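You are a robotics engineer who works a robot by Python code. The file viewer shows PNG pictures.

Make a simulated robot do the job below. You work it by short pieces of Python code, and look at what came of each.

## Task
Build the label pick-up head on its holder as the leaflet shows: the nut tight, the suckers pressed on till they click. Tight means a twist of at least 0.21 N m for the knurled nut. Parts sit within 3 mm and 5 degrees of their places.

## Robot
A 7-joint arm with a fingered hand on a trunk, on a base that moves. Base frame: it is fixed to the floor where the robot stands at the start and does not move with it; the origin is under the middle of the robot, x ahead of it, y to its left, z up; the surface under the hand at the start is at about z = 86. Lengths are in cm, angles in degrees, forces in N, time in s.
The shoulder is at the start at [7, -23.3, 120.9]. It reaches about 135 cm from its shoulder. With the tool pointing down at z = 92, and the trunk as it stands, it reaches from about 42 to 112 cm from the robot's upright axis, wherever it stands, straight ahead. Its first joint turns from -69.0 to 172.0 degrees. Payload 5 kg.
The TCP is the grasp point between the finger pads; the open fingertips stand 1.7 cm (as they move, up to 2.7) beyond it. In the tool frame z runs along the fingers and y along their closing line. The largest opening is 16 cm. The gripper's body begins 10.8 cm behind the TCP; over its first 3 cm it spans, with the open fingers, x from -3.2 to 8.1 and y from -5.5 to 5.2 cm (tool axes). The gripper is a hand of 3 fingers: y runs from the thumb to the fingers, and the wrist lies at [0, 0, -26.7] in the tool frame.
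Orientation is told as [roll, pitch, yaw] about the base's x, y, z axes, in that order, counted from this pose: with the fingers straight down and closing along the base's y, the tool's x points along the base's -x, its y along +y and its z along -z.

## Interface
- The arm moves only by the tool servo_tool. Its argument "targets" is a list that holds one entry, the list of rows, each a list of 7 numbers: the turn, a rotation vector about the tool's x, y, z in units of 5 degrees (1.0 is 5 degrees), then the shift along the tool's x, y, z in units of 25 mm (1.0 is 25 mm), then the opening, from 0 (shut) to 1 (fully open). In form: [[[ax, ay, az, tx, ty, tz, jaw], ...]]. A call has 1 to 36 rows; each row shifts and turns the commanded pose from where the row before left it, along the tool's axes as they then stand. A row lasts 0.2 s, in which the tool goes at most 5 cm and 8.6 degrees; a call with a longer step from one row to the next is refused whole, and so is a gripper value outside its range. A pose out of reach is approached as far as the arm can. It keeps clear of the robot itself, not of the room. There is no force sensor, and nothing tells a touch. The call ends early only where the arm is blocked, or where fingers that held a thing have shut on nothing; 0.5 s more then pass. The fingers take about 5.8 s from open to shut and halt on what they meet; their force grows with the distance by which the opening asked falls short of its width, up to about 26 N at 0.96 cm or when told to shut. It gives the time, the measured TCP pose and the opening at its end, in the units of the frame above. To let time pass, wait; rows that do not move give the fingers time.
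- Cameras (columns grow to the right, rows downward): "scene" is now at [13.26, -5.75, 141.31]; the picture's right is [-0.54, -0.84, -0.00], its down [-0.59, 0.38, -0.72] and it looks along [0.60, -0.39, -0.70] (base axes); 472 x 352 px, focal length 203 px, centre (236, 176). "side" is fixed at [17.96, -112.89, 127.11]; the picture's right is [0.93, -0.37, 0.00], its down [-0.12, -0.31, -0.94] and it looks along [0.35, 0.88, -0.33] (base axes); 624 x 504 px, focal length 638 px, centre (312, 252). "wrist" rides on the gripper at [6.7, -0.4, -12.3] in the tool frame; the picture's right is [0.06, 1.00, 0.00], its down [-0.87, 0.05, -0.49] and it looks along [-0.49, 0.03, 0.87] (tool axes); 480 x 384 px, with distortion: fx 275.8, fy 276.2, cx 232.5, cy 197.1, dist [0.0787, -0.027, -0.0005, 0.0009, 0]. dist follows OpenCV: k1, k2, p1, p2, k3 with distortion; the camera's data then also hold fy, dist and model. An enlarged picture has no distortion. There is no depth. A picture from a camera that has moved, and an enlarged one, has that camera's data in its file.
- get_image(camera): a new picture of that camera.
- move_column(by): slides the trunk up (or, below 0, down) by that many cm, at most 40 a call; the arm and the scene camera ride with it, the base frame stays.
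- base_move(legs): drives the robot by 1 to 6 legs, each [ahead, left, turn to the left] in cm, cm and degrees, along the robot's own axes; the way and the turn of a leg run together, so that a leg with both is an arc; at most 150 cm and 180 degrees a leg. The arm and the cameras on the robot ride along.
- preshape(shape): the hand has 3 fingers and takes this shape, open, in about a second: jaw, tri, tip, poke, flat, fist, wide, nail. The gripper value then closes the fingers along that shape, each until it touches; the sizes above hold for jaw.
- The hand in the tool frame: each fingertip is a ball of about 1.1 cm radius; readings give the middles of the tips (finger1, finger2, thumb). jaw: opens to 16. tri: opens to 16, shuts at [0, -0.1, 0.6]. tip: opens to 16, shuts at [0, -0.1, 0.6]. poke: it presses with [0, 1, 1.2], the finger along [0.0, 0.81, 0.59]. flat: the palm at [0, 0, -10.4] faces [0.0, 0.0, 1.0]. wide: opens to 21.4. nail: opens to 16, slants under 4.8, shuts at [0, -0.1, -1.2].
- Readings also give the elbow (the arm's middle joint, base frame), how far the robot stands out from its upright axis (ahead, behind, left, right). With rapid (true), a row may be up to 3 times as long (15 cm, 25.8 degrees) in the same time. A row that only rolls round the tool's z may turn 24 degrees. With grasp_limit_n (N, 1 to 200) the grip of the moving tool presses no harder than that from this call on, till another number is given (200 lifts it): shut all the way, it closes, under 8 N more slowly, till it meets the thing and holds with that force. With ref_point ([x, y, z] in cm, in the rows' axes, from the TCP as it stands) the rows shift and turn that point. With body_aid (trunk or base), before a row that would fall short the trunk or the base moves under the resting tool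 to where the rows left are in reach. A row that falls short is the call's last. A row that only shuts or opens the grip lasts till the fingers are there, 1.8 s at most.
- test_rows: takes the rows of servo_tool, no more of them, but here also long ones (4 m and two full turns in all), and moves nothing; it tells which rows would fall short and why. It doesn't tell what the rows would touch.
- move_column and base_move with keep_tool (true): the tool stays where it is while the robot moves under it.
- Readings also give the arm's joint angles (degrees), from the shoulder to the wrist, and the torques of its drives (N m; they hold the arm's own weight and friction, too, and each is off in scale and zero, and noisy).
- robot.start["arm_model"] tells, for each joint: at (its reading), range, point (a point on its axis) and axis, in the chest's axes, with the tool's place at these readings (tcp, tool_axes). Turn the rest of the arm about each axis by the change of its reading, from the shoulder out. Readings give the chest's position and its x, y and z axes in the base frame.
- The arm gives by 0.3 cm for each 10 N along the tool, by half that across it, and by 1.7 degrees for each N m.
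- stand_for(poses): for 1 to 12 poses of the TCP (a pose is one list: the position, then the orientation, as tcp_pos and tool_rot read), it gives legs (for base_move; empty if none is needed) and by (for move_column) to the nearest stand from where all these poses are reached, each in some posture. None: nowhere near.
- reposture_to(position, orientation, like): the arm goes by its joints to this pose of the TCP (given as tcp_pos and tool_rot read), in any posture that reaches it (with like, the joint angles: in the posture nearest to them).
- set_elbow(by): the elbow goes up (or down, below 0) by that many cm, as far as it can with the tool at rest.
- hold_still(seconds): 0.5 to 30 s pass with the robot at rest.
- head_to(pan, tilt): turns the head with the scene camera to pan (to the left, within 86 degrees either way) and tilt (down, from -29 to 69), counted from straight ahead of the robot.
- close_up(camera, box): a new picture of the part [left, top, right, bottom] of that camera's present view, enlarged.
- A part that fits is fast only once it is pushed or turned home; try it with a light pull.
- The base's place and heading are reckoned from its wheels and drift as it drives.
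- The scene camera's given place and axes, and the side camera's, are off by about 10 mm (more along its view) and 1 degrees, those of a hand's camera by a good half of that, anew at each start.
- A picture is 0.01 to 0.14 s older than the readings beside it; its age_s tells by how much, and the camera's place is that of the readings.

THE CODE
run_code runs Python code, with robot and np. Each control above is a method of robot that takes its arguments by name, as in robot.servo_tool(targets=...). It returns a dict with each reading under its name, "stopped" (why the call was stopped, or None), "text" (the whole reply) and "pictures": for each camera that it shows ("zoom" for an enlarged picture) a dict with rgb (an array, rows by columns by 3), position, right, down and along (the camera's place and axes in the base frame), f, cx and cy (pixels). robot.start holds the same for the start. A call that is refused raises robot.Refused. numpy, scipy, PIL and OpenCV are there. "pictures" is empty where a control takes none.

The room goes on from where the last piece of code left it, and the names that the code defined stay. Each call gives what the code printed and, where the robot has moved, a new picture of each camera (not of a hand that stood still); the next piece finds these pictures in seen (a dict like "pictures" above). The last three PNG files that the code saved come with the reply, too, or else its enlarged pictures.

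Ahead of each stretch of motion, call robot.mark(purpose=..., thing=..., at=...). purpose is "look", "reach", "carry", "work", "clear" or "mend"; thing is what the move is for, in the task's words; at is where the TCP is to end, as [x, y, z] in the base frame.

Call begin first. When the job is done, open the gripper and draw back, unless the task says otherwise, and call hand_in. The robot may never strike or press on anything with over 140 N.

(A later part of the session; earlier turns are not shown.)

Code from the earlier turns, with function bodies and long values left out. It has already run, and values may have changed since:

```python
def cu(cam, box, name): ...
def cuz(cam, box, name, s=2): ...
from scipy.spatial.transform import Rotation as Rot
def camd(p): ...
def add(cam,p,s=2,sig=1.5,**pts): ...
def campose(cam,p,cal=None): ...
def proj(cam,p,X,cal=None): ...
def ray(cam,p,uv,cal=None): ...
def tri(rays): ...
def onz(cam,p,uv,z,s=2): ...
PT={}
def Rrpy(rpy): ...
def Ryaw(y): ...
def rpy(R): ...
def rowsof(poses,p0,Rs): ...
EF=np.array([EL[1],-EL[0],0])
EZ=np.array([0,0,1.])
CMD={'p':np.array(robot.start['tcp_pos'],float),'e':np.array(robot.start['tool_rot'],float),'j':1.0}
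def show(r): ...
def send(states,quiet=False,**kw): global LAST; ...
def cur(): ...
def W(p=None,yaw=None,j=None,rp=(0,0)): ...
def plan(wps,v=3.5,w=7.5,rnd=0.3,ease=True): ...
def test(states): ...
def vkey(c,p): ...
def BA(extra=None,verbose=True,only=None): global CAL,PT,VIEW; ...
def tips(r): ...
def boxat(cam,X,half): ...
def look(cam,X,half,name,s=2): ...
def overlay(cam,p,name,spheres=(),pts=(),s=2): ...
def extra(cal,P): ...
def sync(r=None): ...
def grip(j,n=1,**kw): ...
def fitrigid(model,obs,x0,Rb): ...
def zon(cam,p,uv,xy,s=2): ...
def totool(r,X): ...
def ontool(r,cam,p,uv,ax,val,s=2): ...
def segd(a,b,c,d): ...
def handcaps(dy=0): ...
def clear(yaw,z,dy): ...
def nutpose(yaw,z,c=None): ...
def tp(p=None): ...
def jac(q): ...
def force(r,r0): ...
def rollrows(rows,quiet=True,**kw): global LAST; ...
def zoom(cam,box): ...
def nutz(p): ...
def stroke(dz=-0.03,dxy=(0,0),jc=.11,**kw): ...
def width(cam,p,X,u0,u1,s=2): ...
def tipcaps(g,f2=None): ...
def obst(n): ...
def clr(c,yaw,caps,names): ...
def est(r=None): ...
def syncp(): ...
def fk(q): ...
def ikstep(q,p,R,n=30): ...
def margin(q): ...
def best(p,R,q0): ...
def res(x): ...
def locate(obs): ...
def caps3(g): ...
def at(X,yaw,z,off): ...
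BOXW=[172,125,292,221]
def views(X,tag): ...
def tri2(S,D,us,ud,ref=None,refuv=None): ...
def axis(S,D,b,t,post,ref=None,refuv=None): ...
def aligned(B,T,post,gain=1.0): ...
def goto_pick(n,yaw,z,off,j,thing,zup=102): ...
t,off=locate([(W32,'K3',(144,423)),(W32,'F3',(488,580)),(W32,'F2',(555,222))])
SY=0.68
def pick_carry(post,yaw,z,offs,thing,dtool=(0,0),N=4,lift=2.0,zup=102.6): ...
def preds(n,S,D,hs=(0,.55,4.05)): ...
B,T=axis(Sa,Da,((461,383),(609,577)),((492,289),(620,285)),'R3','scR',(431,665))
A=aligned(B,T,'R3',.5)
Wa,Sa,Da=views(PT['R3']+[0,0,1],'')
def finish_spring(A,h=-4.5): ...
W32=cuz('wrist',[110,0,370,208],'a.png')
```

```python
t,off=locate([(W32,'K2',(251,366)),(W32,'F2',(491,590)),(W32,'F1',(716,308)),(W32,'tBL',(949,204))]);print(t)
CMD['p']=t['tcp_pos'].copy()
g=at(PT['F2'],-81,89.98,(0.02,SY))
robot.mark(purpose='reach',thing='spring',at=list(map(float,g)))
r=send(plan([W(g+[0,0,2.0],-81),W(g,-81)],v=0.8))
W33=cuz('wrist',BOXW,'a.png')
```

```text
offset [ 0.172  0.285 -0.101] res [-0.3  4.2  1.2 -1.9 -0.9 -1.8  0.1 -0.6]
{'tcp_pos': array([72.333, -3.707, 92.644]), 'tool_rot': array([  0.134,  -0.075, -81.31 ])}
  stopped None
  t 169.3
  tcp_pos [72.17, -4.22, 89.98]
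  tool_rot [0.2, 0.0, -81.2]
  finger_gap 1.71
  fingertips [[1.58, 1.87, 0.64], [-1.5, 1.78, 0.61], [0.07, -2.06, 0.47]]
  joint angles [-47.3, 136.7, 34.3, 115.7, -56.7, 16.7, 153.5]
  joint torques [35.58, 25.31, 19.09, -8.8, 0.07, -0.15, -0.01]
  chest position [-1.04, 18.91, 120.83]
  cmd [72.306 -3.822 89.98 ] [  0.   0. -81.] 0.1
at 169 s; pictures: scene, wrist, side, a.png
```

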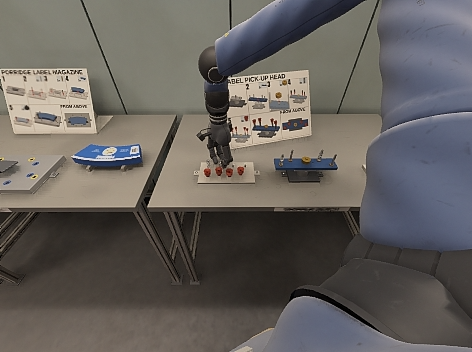

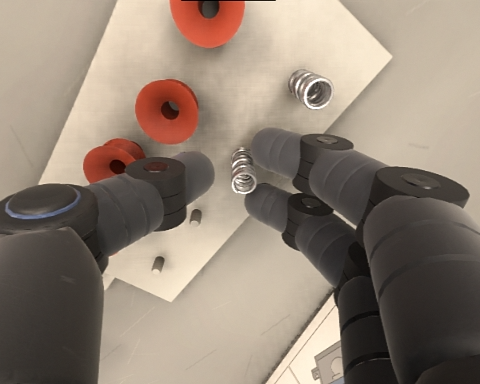

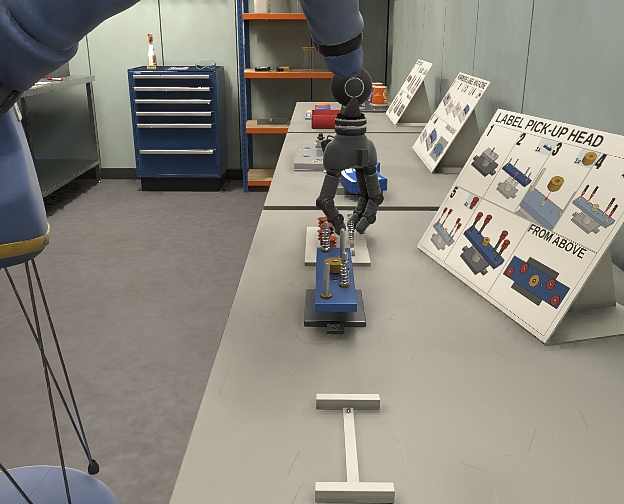

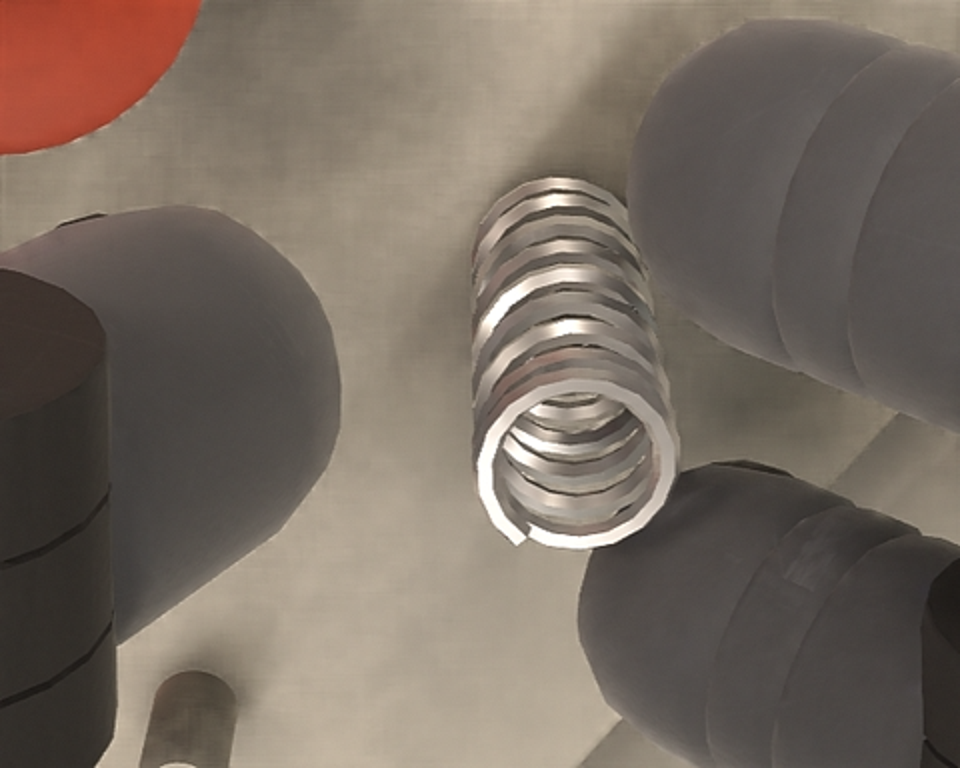

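```python
def pick_carry(post,yaw,h,ptool,thing,dtool=(0,0),N=4,lift=2.0,zup=102.6,lean=(0,0),close=True):
    if close:
        p=CMD['p']+Rrpy(CMD['e'])@np.array([*dtool,0])
        st=([W(p,j=CMD['j']-.025)] if np.any(dtool) else [])+[W(p,j=0.0)]
        r=send(st,quiet=True,grasp_limit_n=N);print(r['fingertips'],r['finger_gap'])
        if r['stopped']: return r
    R=Ryaw(yaw);u=R@np.array([np.radians(lean[0]),np.radians(lean[1]),-1]);R=Rot.from_rotvec(np.cross(u,EZ)).as_matrix()@R
    e=rpy(R);rp=tuple(e[:2])
    tgt=PT[post]+h*EZ-R@np.array(ptool)
    robot.mark(purpose='carry',thing=thing,at=list(map(float,tgt)))
    a=CMD['p'].copy()
    pre=[W(a+[0,0,k]) for k in (.25,.7,1.3,lift)]
    CMD['p']=a+[0,0,lift]
    st=plan([W([a[0]-.7,a[1]-.7,zup]),W([tgt[0],tgt[1],zup],yaw,rp=rp),W(tgt,yaw,rp=rp)],v=2.3,rnd=.5)
    CMD['p']=a
    return send(pre+st)
r=pick_carry('R2',-86,0.45,(-.05,.5,3.1),'spring',dtool=(.05,0),lean=(2.2,3.3))
Wa,Sa,Da=views(PT['R2']+[0,0,1],'');preds('R2',Sa,Da)
```

```text
[[1.46, 0.84, 0.69], [-1.45, 0.77, 0.57], [-0.07, -1.09, 0.4]] 0.0
  stopped None
  t 176.0
  tcp_pos [58.56, -27.69, 100.8]
  tool_rot [3.3, 2.3, -85.9]
  finger_gap 0.0
  fingertips [[1.46, 0.7, 0.52], [-1.45, 0.77, 0.57], [-0.07, -1.09, 0.4]]
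  joint angles [1.5, 119.0, -3.0, 126.1, -66.9, 21.3, 135.9]
  joint torques [14.67, 57.55, 20.22, -9.67, 0.36, -0.17, 0.01]
  chest position [-1.2, 18.58, 120.71]
  cmd [ 58.866 -27.431 100.732] [  3.302   2.199 -86.   ] 0.0
scene [[471.3, 384.8], [474.6, 370.0], [496.7, 272.0]] scL [369.13  666.424] scR [807.689 664.473]
side [[620.8, 576.6], [621.5, 535.9], [625.8, 273.7]] scL [ 508.712 1270.009] scR [ 531.875 1736.018]
at 176 s; pictures: scene, wrist, side, a.png, b.png, c.png
```

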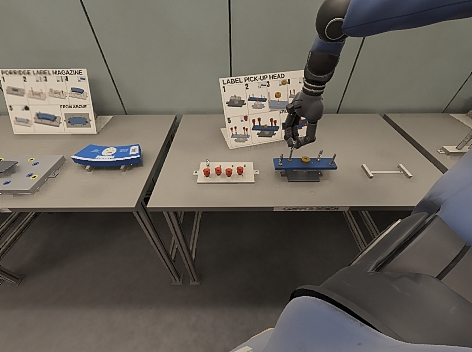

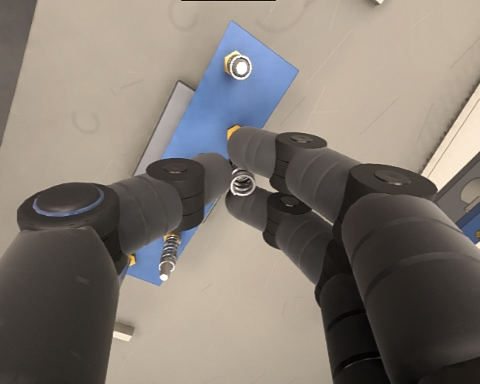

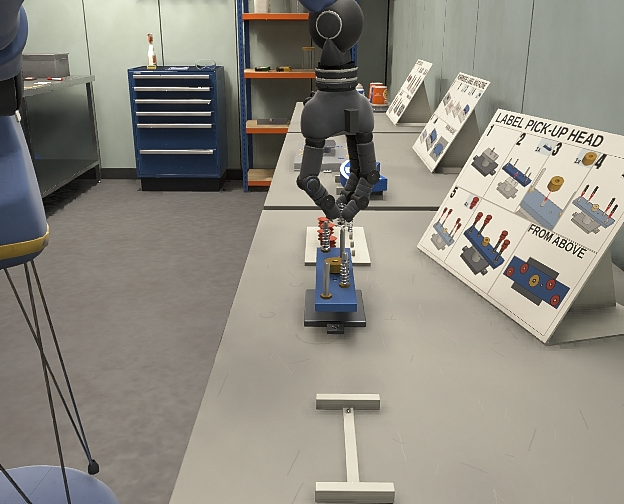

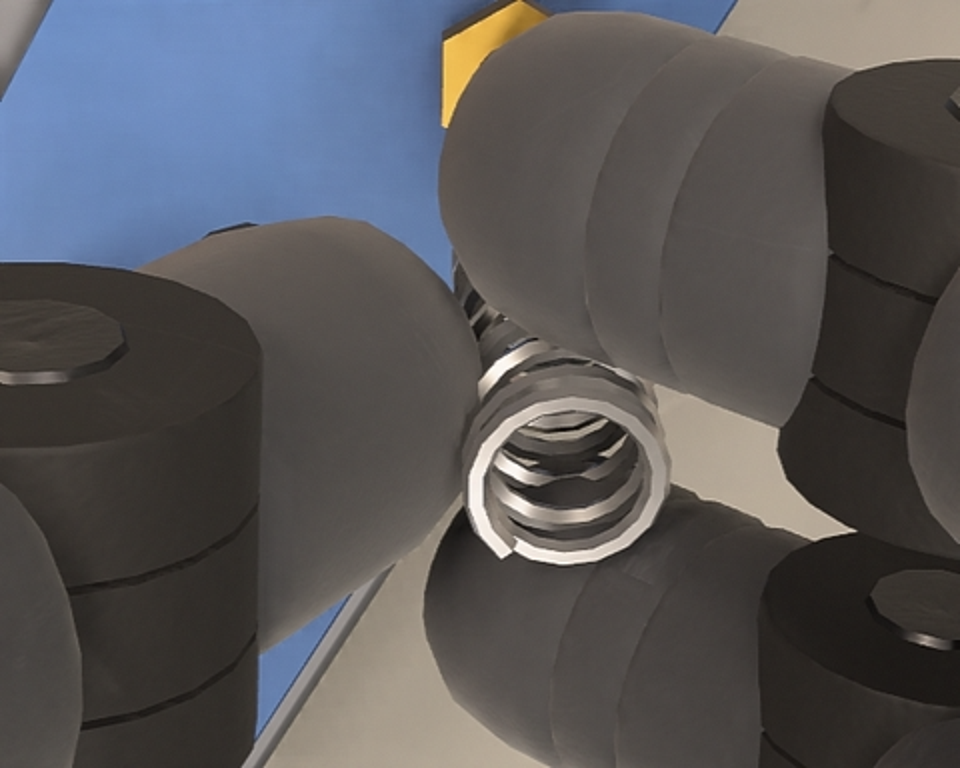

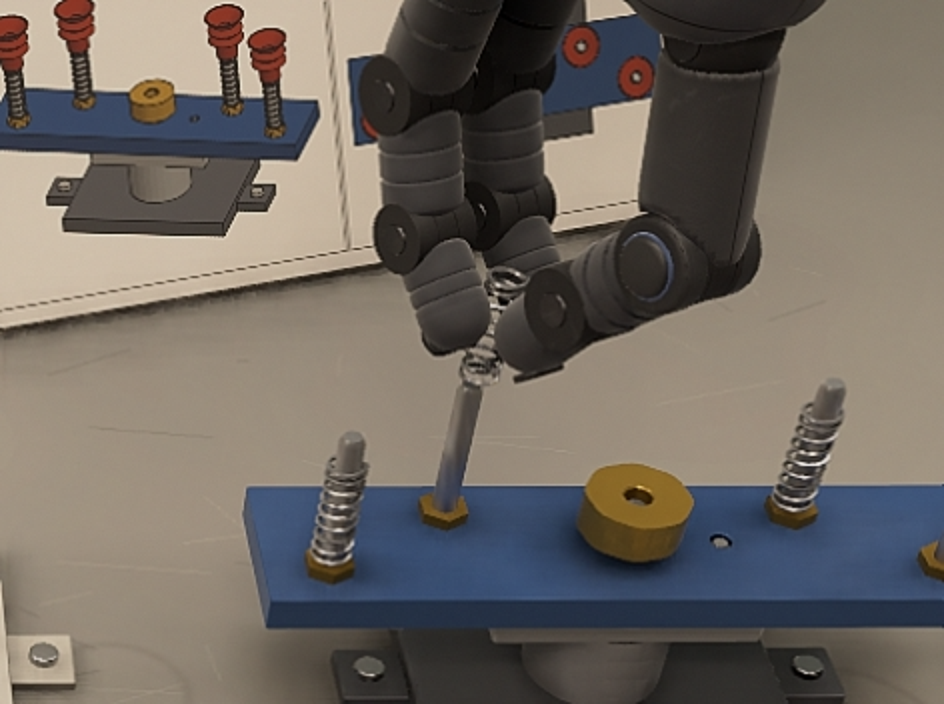

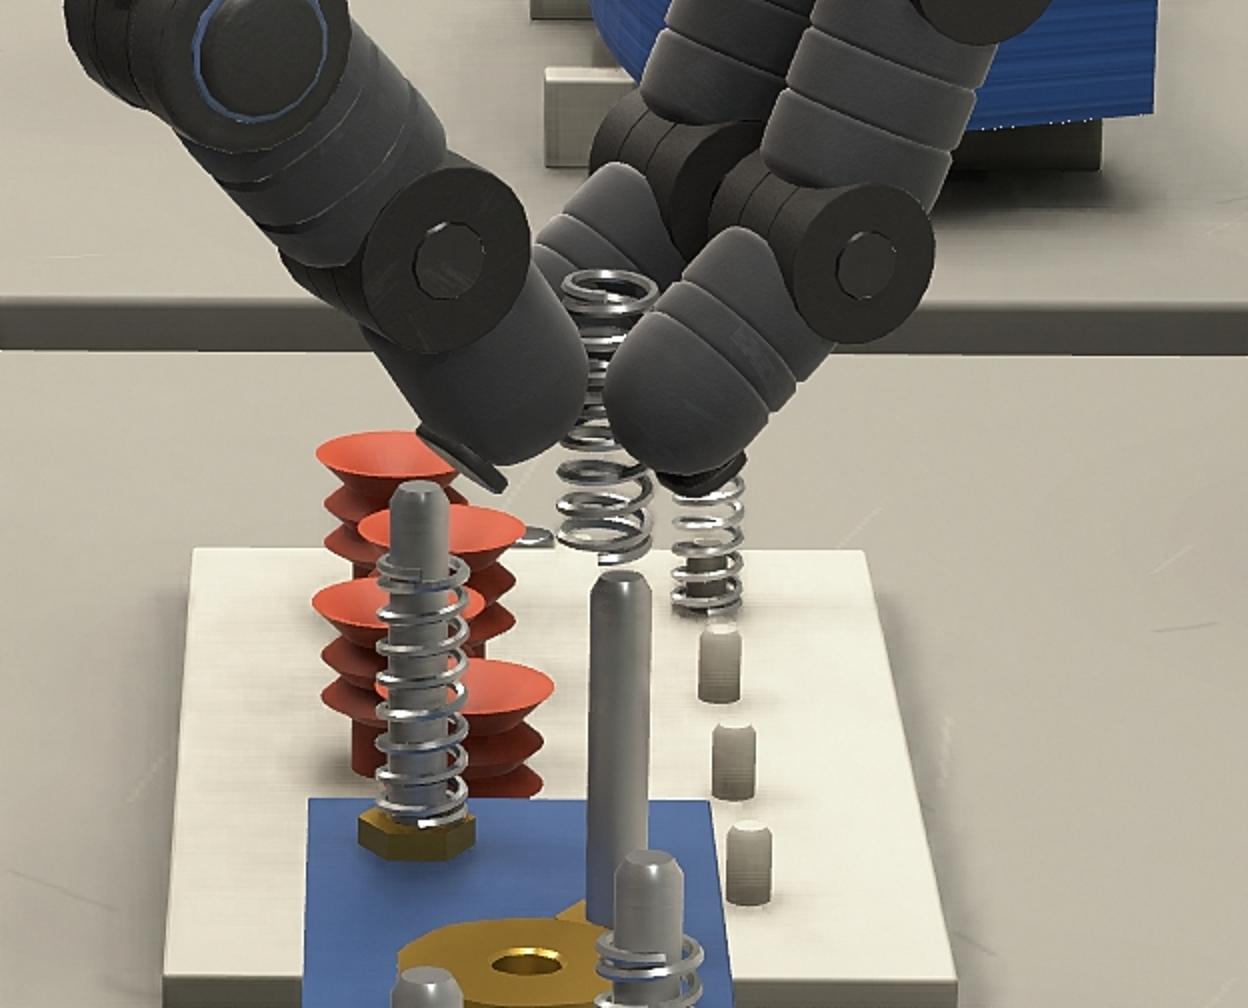

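```python
B,T=axis(Sa,Da,((479.5,375),(604,546)),((508,280),(610,283)),'R2','scL',(369,666))
A=aligned(B,T,'R2',.5)
r=send([A(0.3),A(0.2),A(0.1)]+[A(h) for h in (-0.1,-0.35,-0.7,-1.1,-1.5)])
Wa,Sa,Da=views(PT['R2']+[0,0,1],'')
```

```text
bottom EL -0.13 EF -0.21 z 0.47  err 0.02
top EL -0.29 EF -0.24 z 3.97  err 0.04
new rpy [  2.5     1.09  -86.023]
  stopped None
  t 178.0
  tcp_pos [58.98, -27.7, 98.85]
  tool_rot [2.5, 0.9, -85.9]
  finger_gap 0.0
  fingertips [[1.46, 0.7, 0.52], [-1.45, 0.77, 0.57], [-0.07, -1.09, 0.4]]
  joint angles [-2.4, 119.1, -1.6, 126.0, -66.2, 19.3, 136.7]
  joint torques [15.72, 57.32, 19.85, -9.34, 0.33, -0.16, -0.06]
  chest position [-1.2, 18.6, 120.71]
  cmd [ 59.152 -27.339  98.765] [  2.5     1.09  -86.023] 0.0
at 178 s; pictures: scene, wrist, side, a.png, b.png, c.png
```

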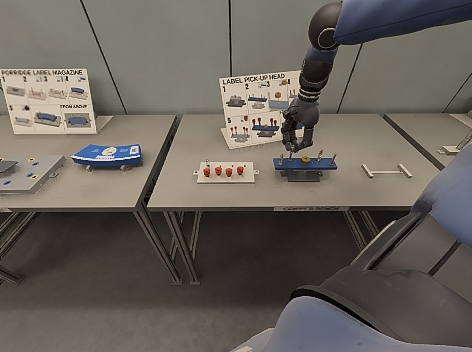

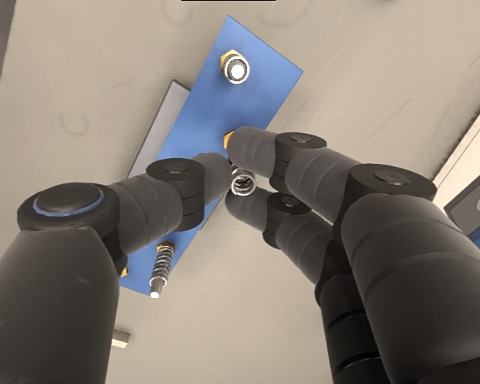

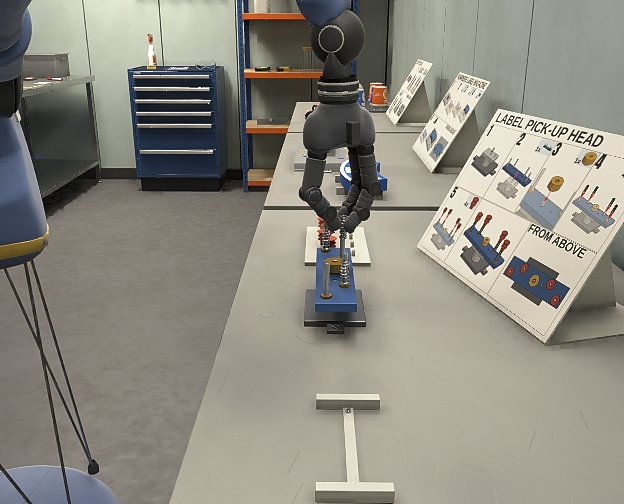

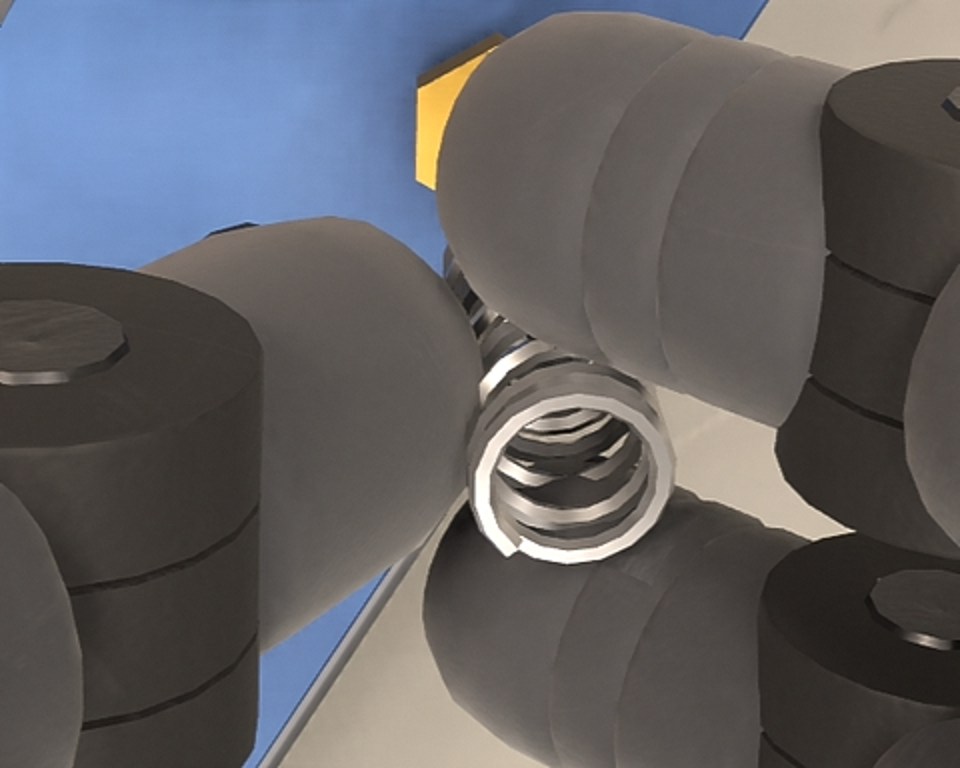

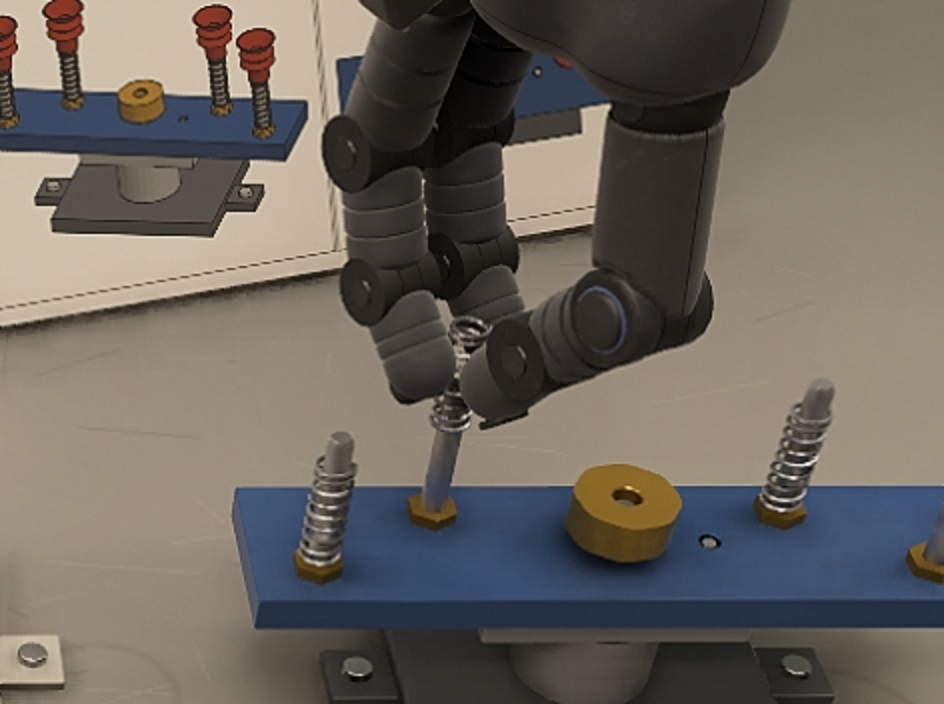

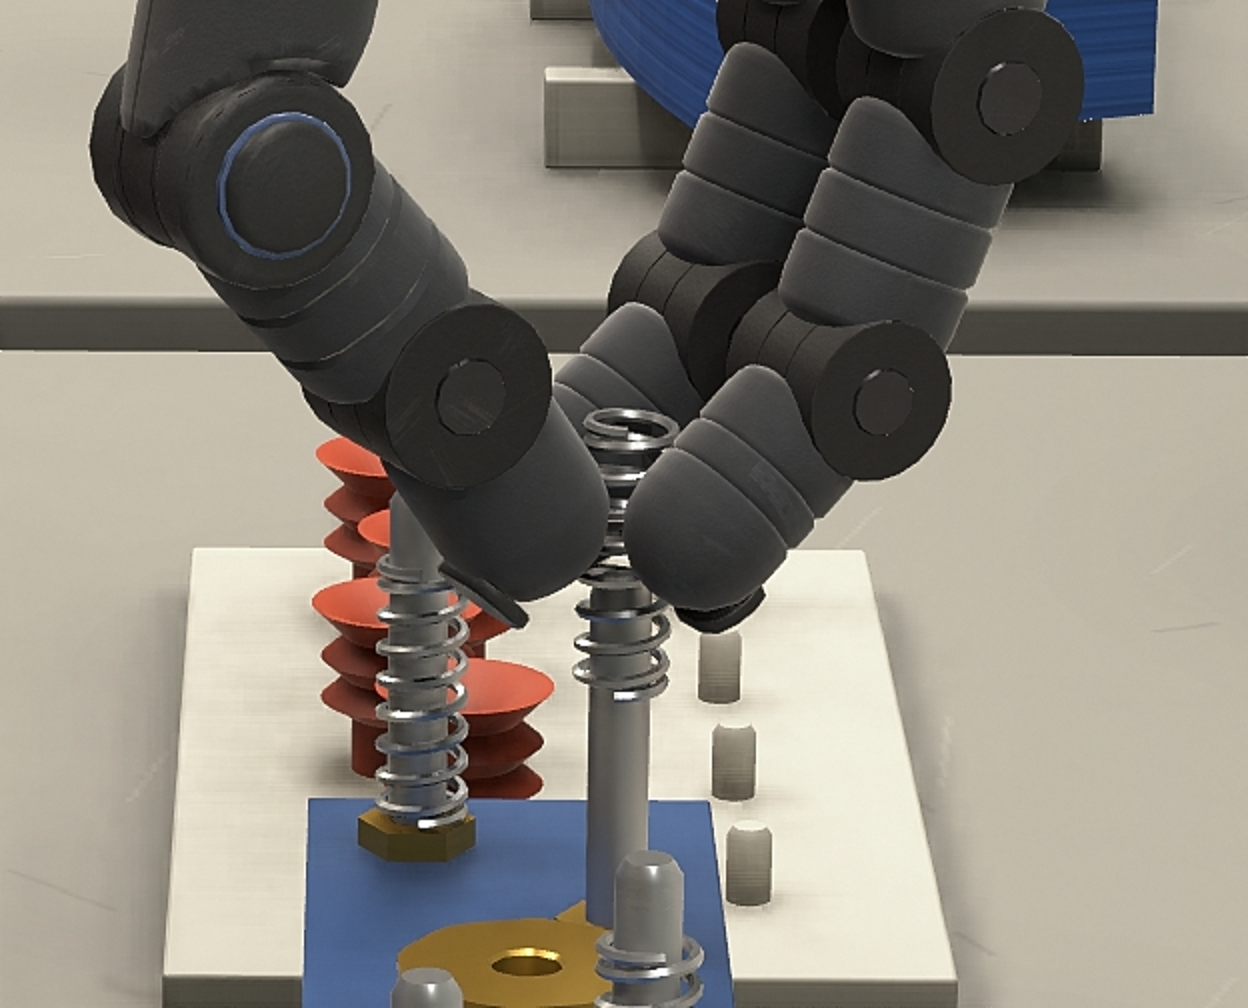

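```python
A0=A;A=lambda h:A0(h,-0.07*EF)
finish_spring(A)
r=goto_pick('F1',-33,92.7,(0,SY),.10,'spring',zup=102.5)
W32=cuz('wrist',[110,0,370,208],'a.png')
for n in ('K1','K2','K3','F1','tBL'): print(n,2*proj('wrist',W32,PT[n]-off))
D32=cuz('side',[284,200,388,284],'c.png')
```

```text
stopped None
  t 185.1
  tcp_pos [74.52, 0.07, 92.79]
  tool_rot [0.0, -0.1, -33.2]
  finger_gap 1.61
  fingertips [[1.55, 1.8, 0.55], [-1.47, 1.99, 0.6], [-0.01, -1.99, 0.54]]
  joint angles [-48.4, 140.4, 38.4, 112.4, -58.4, 20.0, 107.1]
  joint torques [38.12, 20.61, 18.88, -10.05, 0.15, -0.16, -0.08]
  chest position [-1.04, 18.86, 120.75]
  cmd [74.612  0.322 92.7  ] [  0.   0. -33.] 0.1
K1 [443.836 185.511]
K2 [135.425 280.161]
K3 [-171.894  255.171]
F1 [492.648 578.247]
tBL [673.797 633.098]
at 185 s; pictures: scene, wrist, side, a.png, c.png
```

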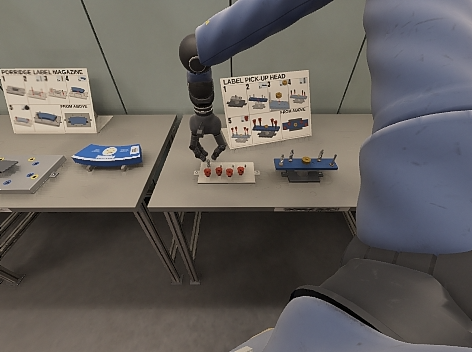

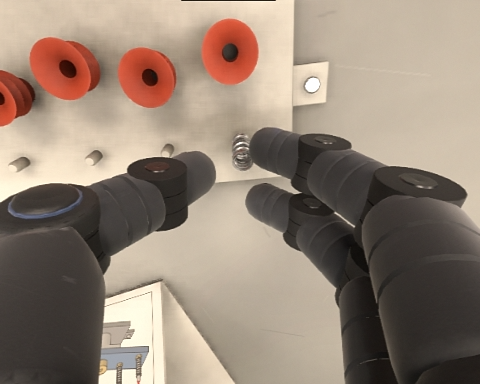

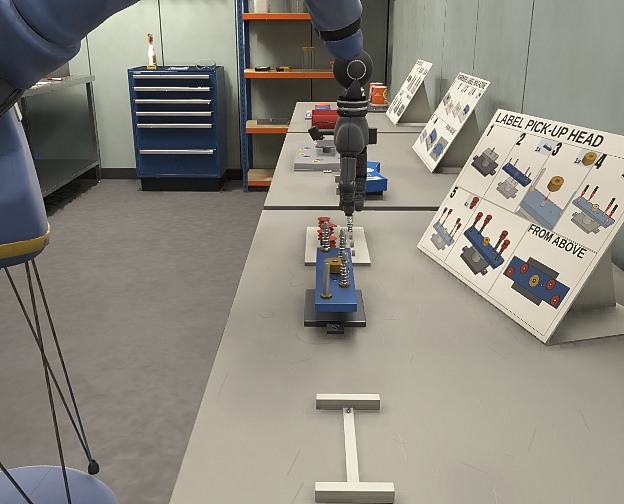

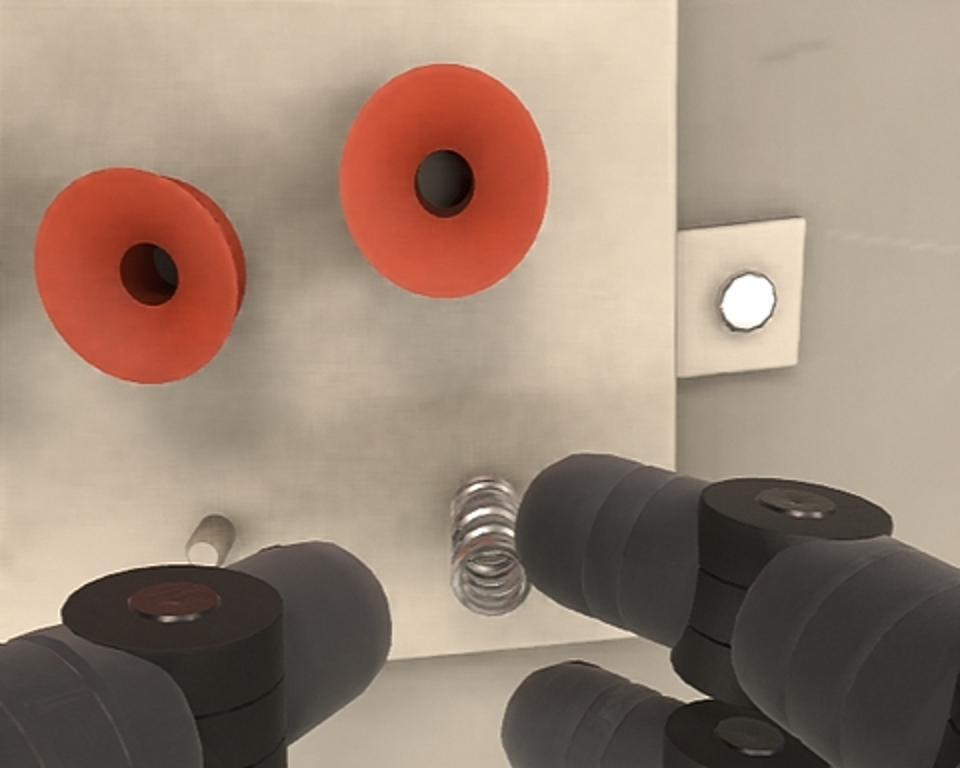

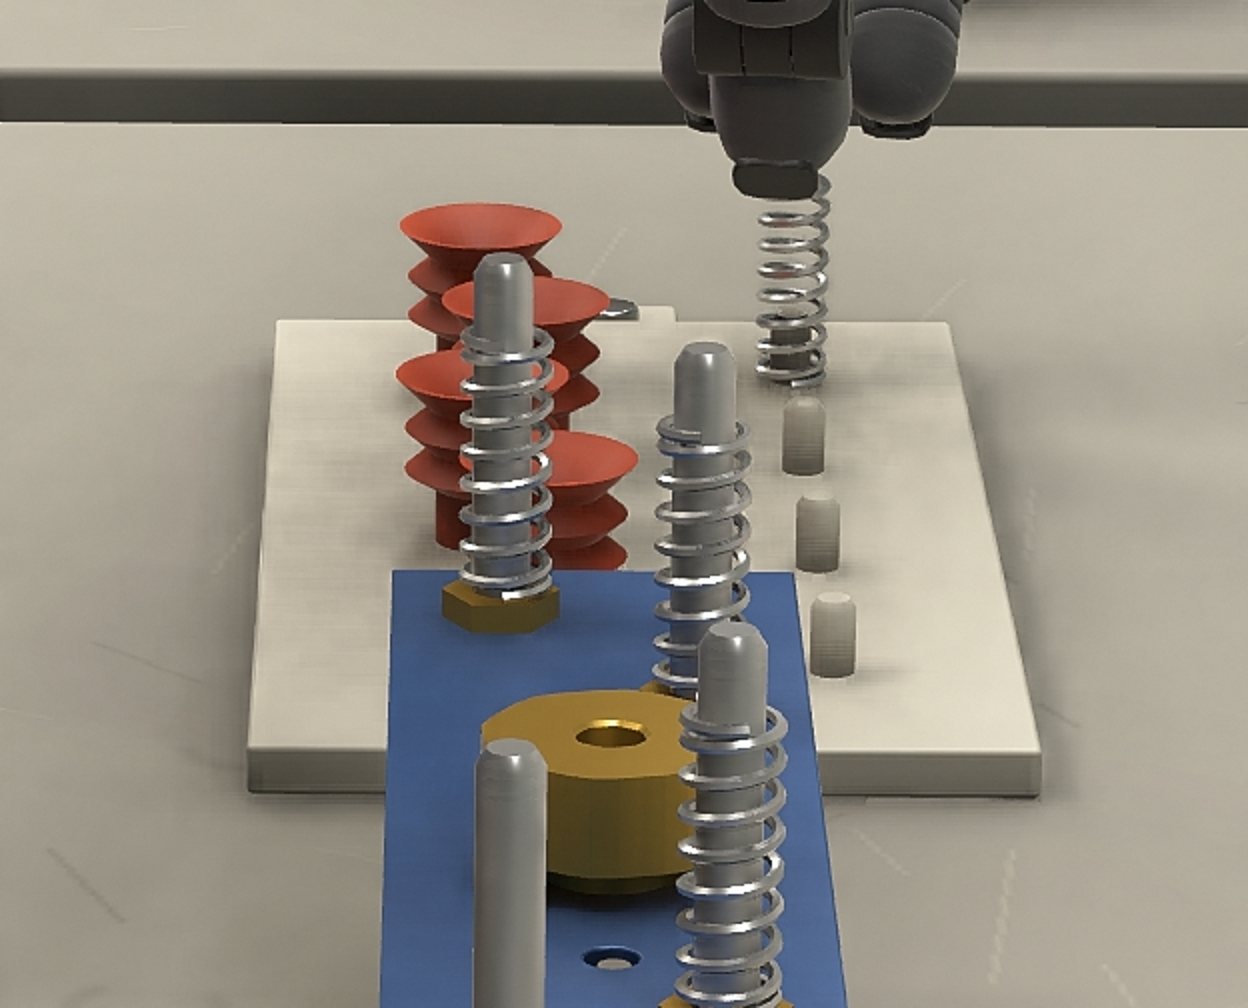

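```python
t,off=locate([(W32,'K1',(444.5,185)),(W32,'K2',(136.5,279)),(W32,'F1',(491,579))]);print(t)
CMD['p']=t['tcp_pos'].copy()
g=at(PT['F1'],-33,89.98,(0.0,SY))
robot.mark(purpose='reach',thing='spring',at=list(map(float,g)))
r=send(plan([W(g+[0,0,2.0],-33),W(g,-33)],v=0.8))
W33=cuz('wrist',BOXW,'a.png')
```

```text
offset [ 0.173  0.285 -0.071] res [-0.7  0.4 -0.6  0.9  1.5 -1.5]
{'tcp_pos': array([74.695,  0.336, 92.698]), 'tool_rot': array([ -0.05 ,  -0.127, -33.209])}
  stopped None
  t 186.6
  tcp_pos [74.38, 0.0, 90.06]
  tool_rot [0.0, -0.1, -33.2]
  finger_gap 1.61
  fingertips [[1.55, 1.8, 0.55], [-1.47, 1.99, 0.6], [-0.01, -1.99, 0.54]]
  joint angles [-50.4, 140.5, 37.8, 112.6, -56.9, 17.9, 107.6]
  joint torques [38.55, 19.68, 19.25, -8.6, 0.06, -0.15, -0.01]
  chest position [-1.03, 18.85, 120.75]
  cmd [74.612  0.322 89.98 ] [  0.   0. -33.] 0.1
at 187 s; pictures: scene, wrist, side, a.png
```

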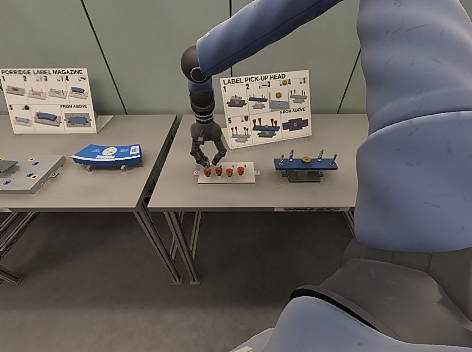

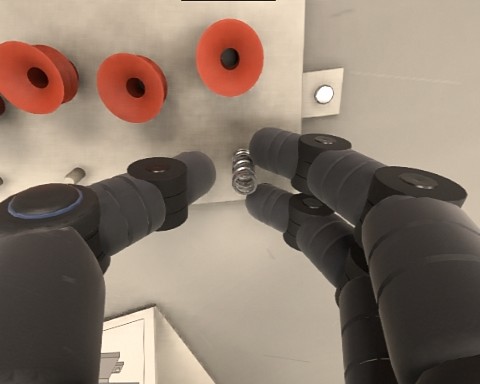

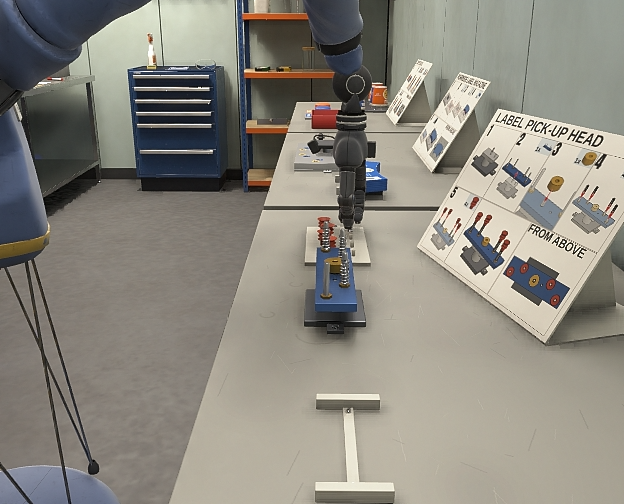

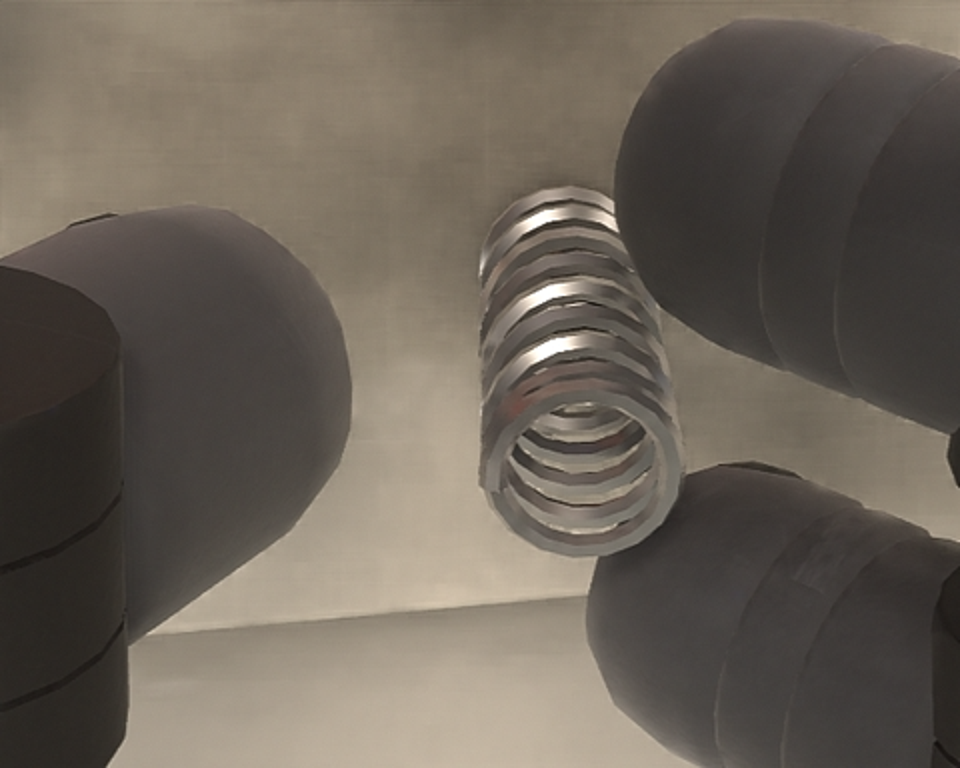

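```python
r=pick_carry('R4',36,0.45,(-.08,.42,3.1),'spring',lean=(1.5,3.0))
Wa,Sa,Da=views(PT['R4']+[0,0,1],'');preds('R4',Sa,Da)
```

```text
[[1.52, 0.62, 0.64], [-1.52, 1.02, 0.64], [0.08, -0.91, 0.42]] 0.01
  stopped None
  t 194.7
  tcp_pos [51.16, -40.79, 100.79]
  tool_rot [3.0, 1.3, 36.0]
  finger_gap 0.01
  fingertips [[1.52, 0.62, 0.64], [-1.52, 1.02, 0.64], [0.08, -0.91, 0.42]]
  joint angles [15.1, 125.4, -26.8, 121.5, -65.9, 26.9, -2.9]
  joint torques [7.96, 57.92, 19.34, -10.24, -0.19, 0.02, -0.06]
  chest position [-1.46, 18.49, 120.77]
  cmd [ 51.395 -40.372 100.74 ] [ 3.001  1.499 36.   ] 0.0
scene [[461.0, 376.0], [467.1, 361.1], [507.8, 262.2]] scL [-164.334  606.623] scR [273.91  604.574]
side [[618.0, 591.8], [618.4, 545.2], [620.7, 244.3]] scL [700.712 886.009] scR [ 723.875 1352.018]
at 195 s; pictures: scene, wrist, side, a.png, b.png, c.png
```

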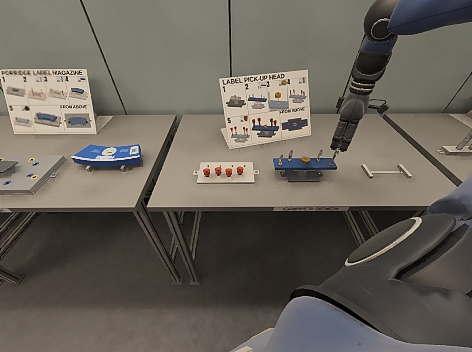

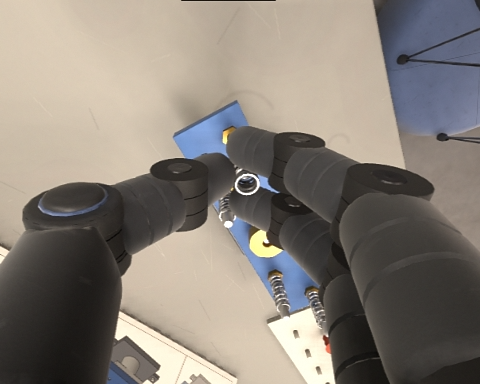

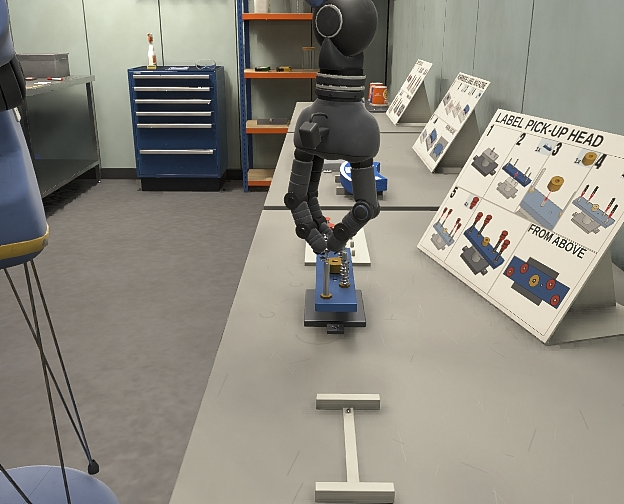

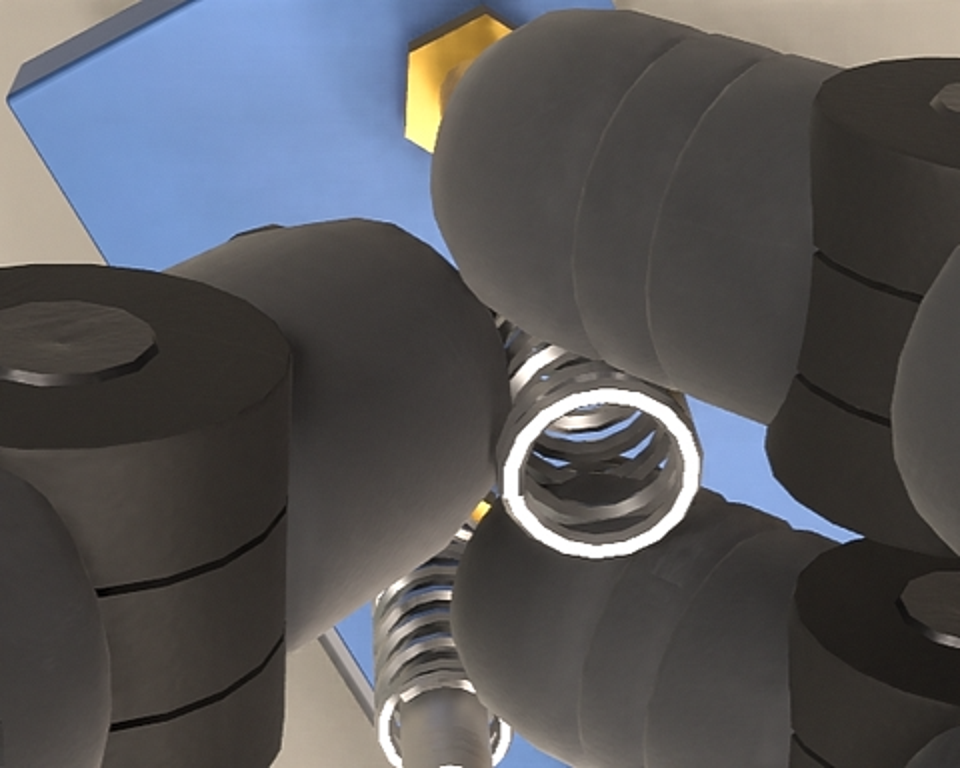

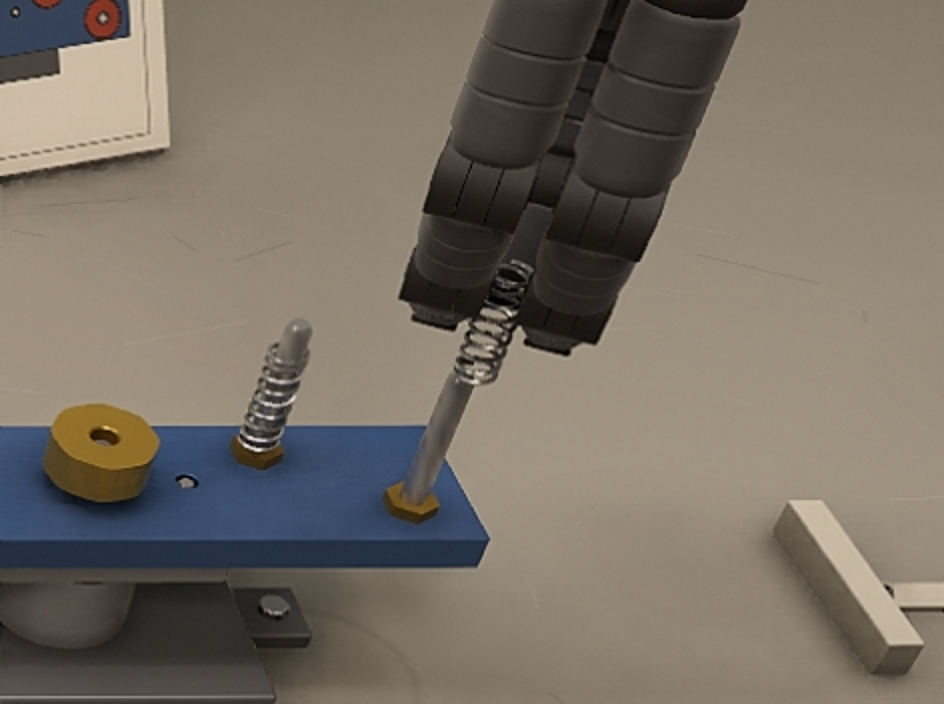

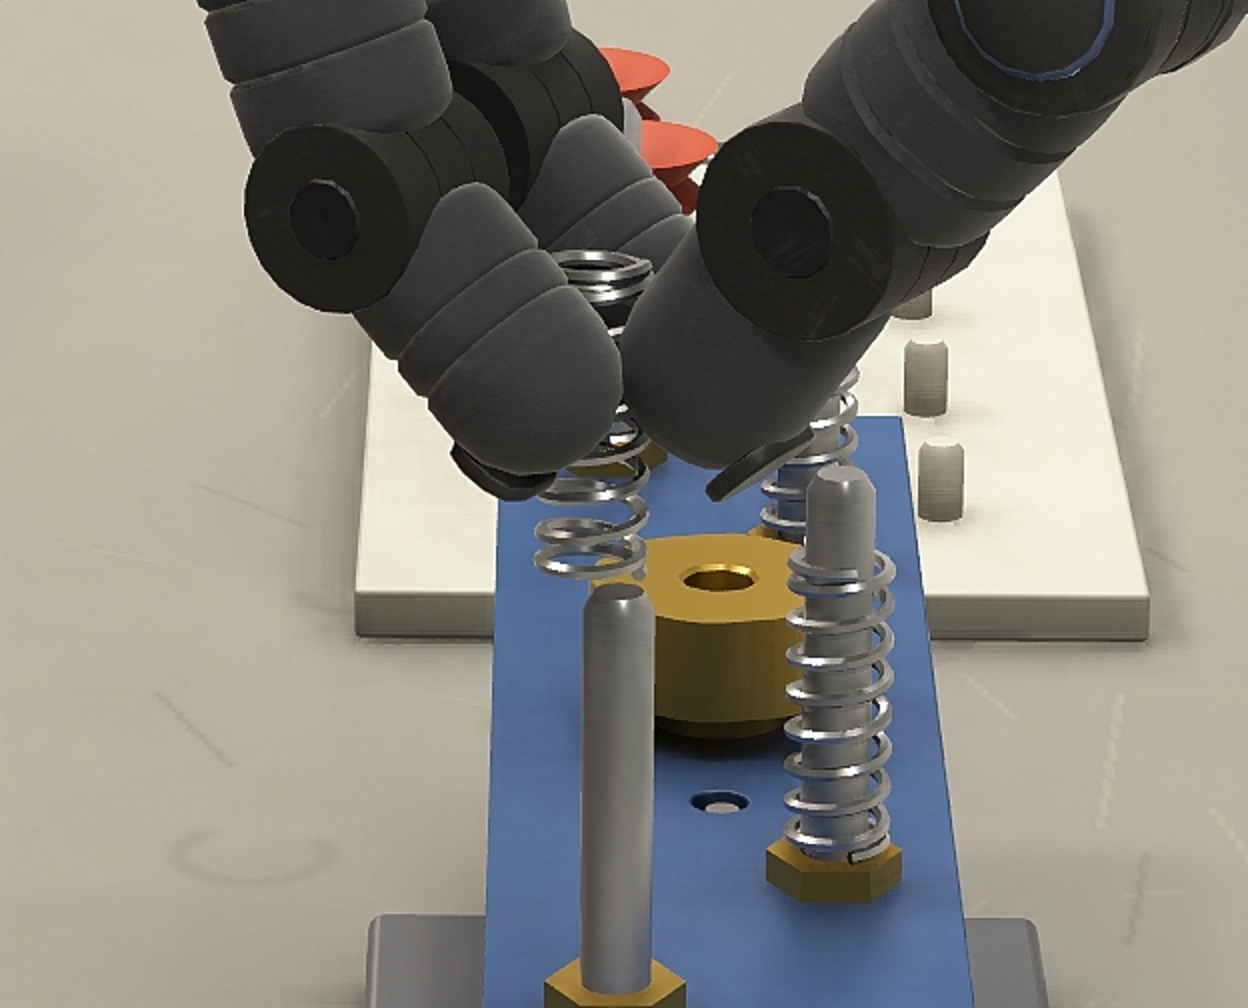

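```python
B,T=axis(Sa,Da,((475,371),(590,561)),((516,274),(597,264)),'R4','scR',(274,604.5))
A=aligned(B,T,'R4',.5)
r=send([A(0.3),A(0.2),A(0.1)]+[A(h) for h in (-0.1,-0.35,-0.7,-1.1,-1.5)])
Wa,Sa,Da=views(PT['R4']+[0,0,1],'')
```

```text
bottom EL -0.16 EF -0.32 z 0.42  err 0.00
top EL -0.18 EF -0.28 z 3.86  err 0.03
new rpy [ 2.602  1.538 35.989]
  stopped None
  t 196.7
  tcp_pos [51.5, -40.57, 98.89]
  tool_rot [2.3, 1.6, 36.0]
  finger_gap 0.01
  fingertips [[1.52, 0.62, 0.64], [-1.47, 0.97, 0.6], [0.08, -0.91, 0.42]]
  joint angles [13.9, 124.0, -26.7, 121.9, -65.4, 24.5, -1.9]
  joint torques [8.87, 58.58, 19.33, -9.39, 0.44, 0.51, -0.08]
  chest position [-1.49, 18.48, 120.78]
  cmd [ 51.737 -40.336  98.825] [ 2.602  1.538 35.989] 0.0
at 197 s; pictures: scene, wrist, side, a.png, b.png, c.png
```

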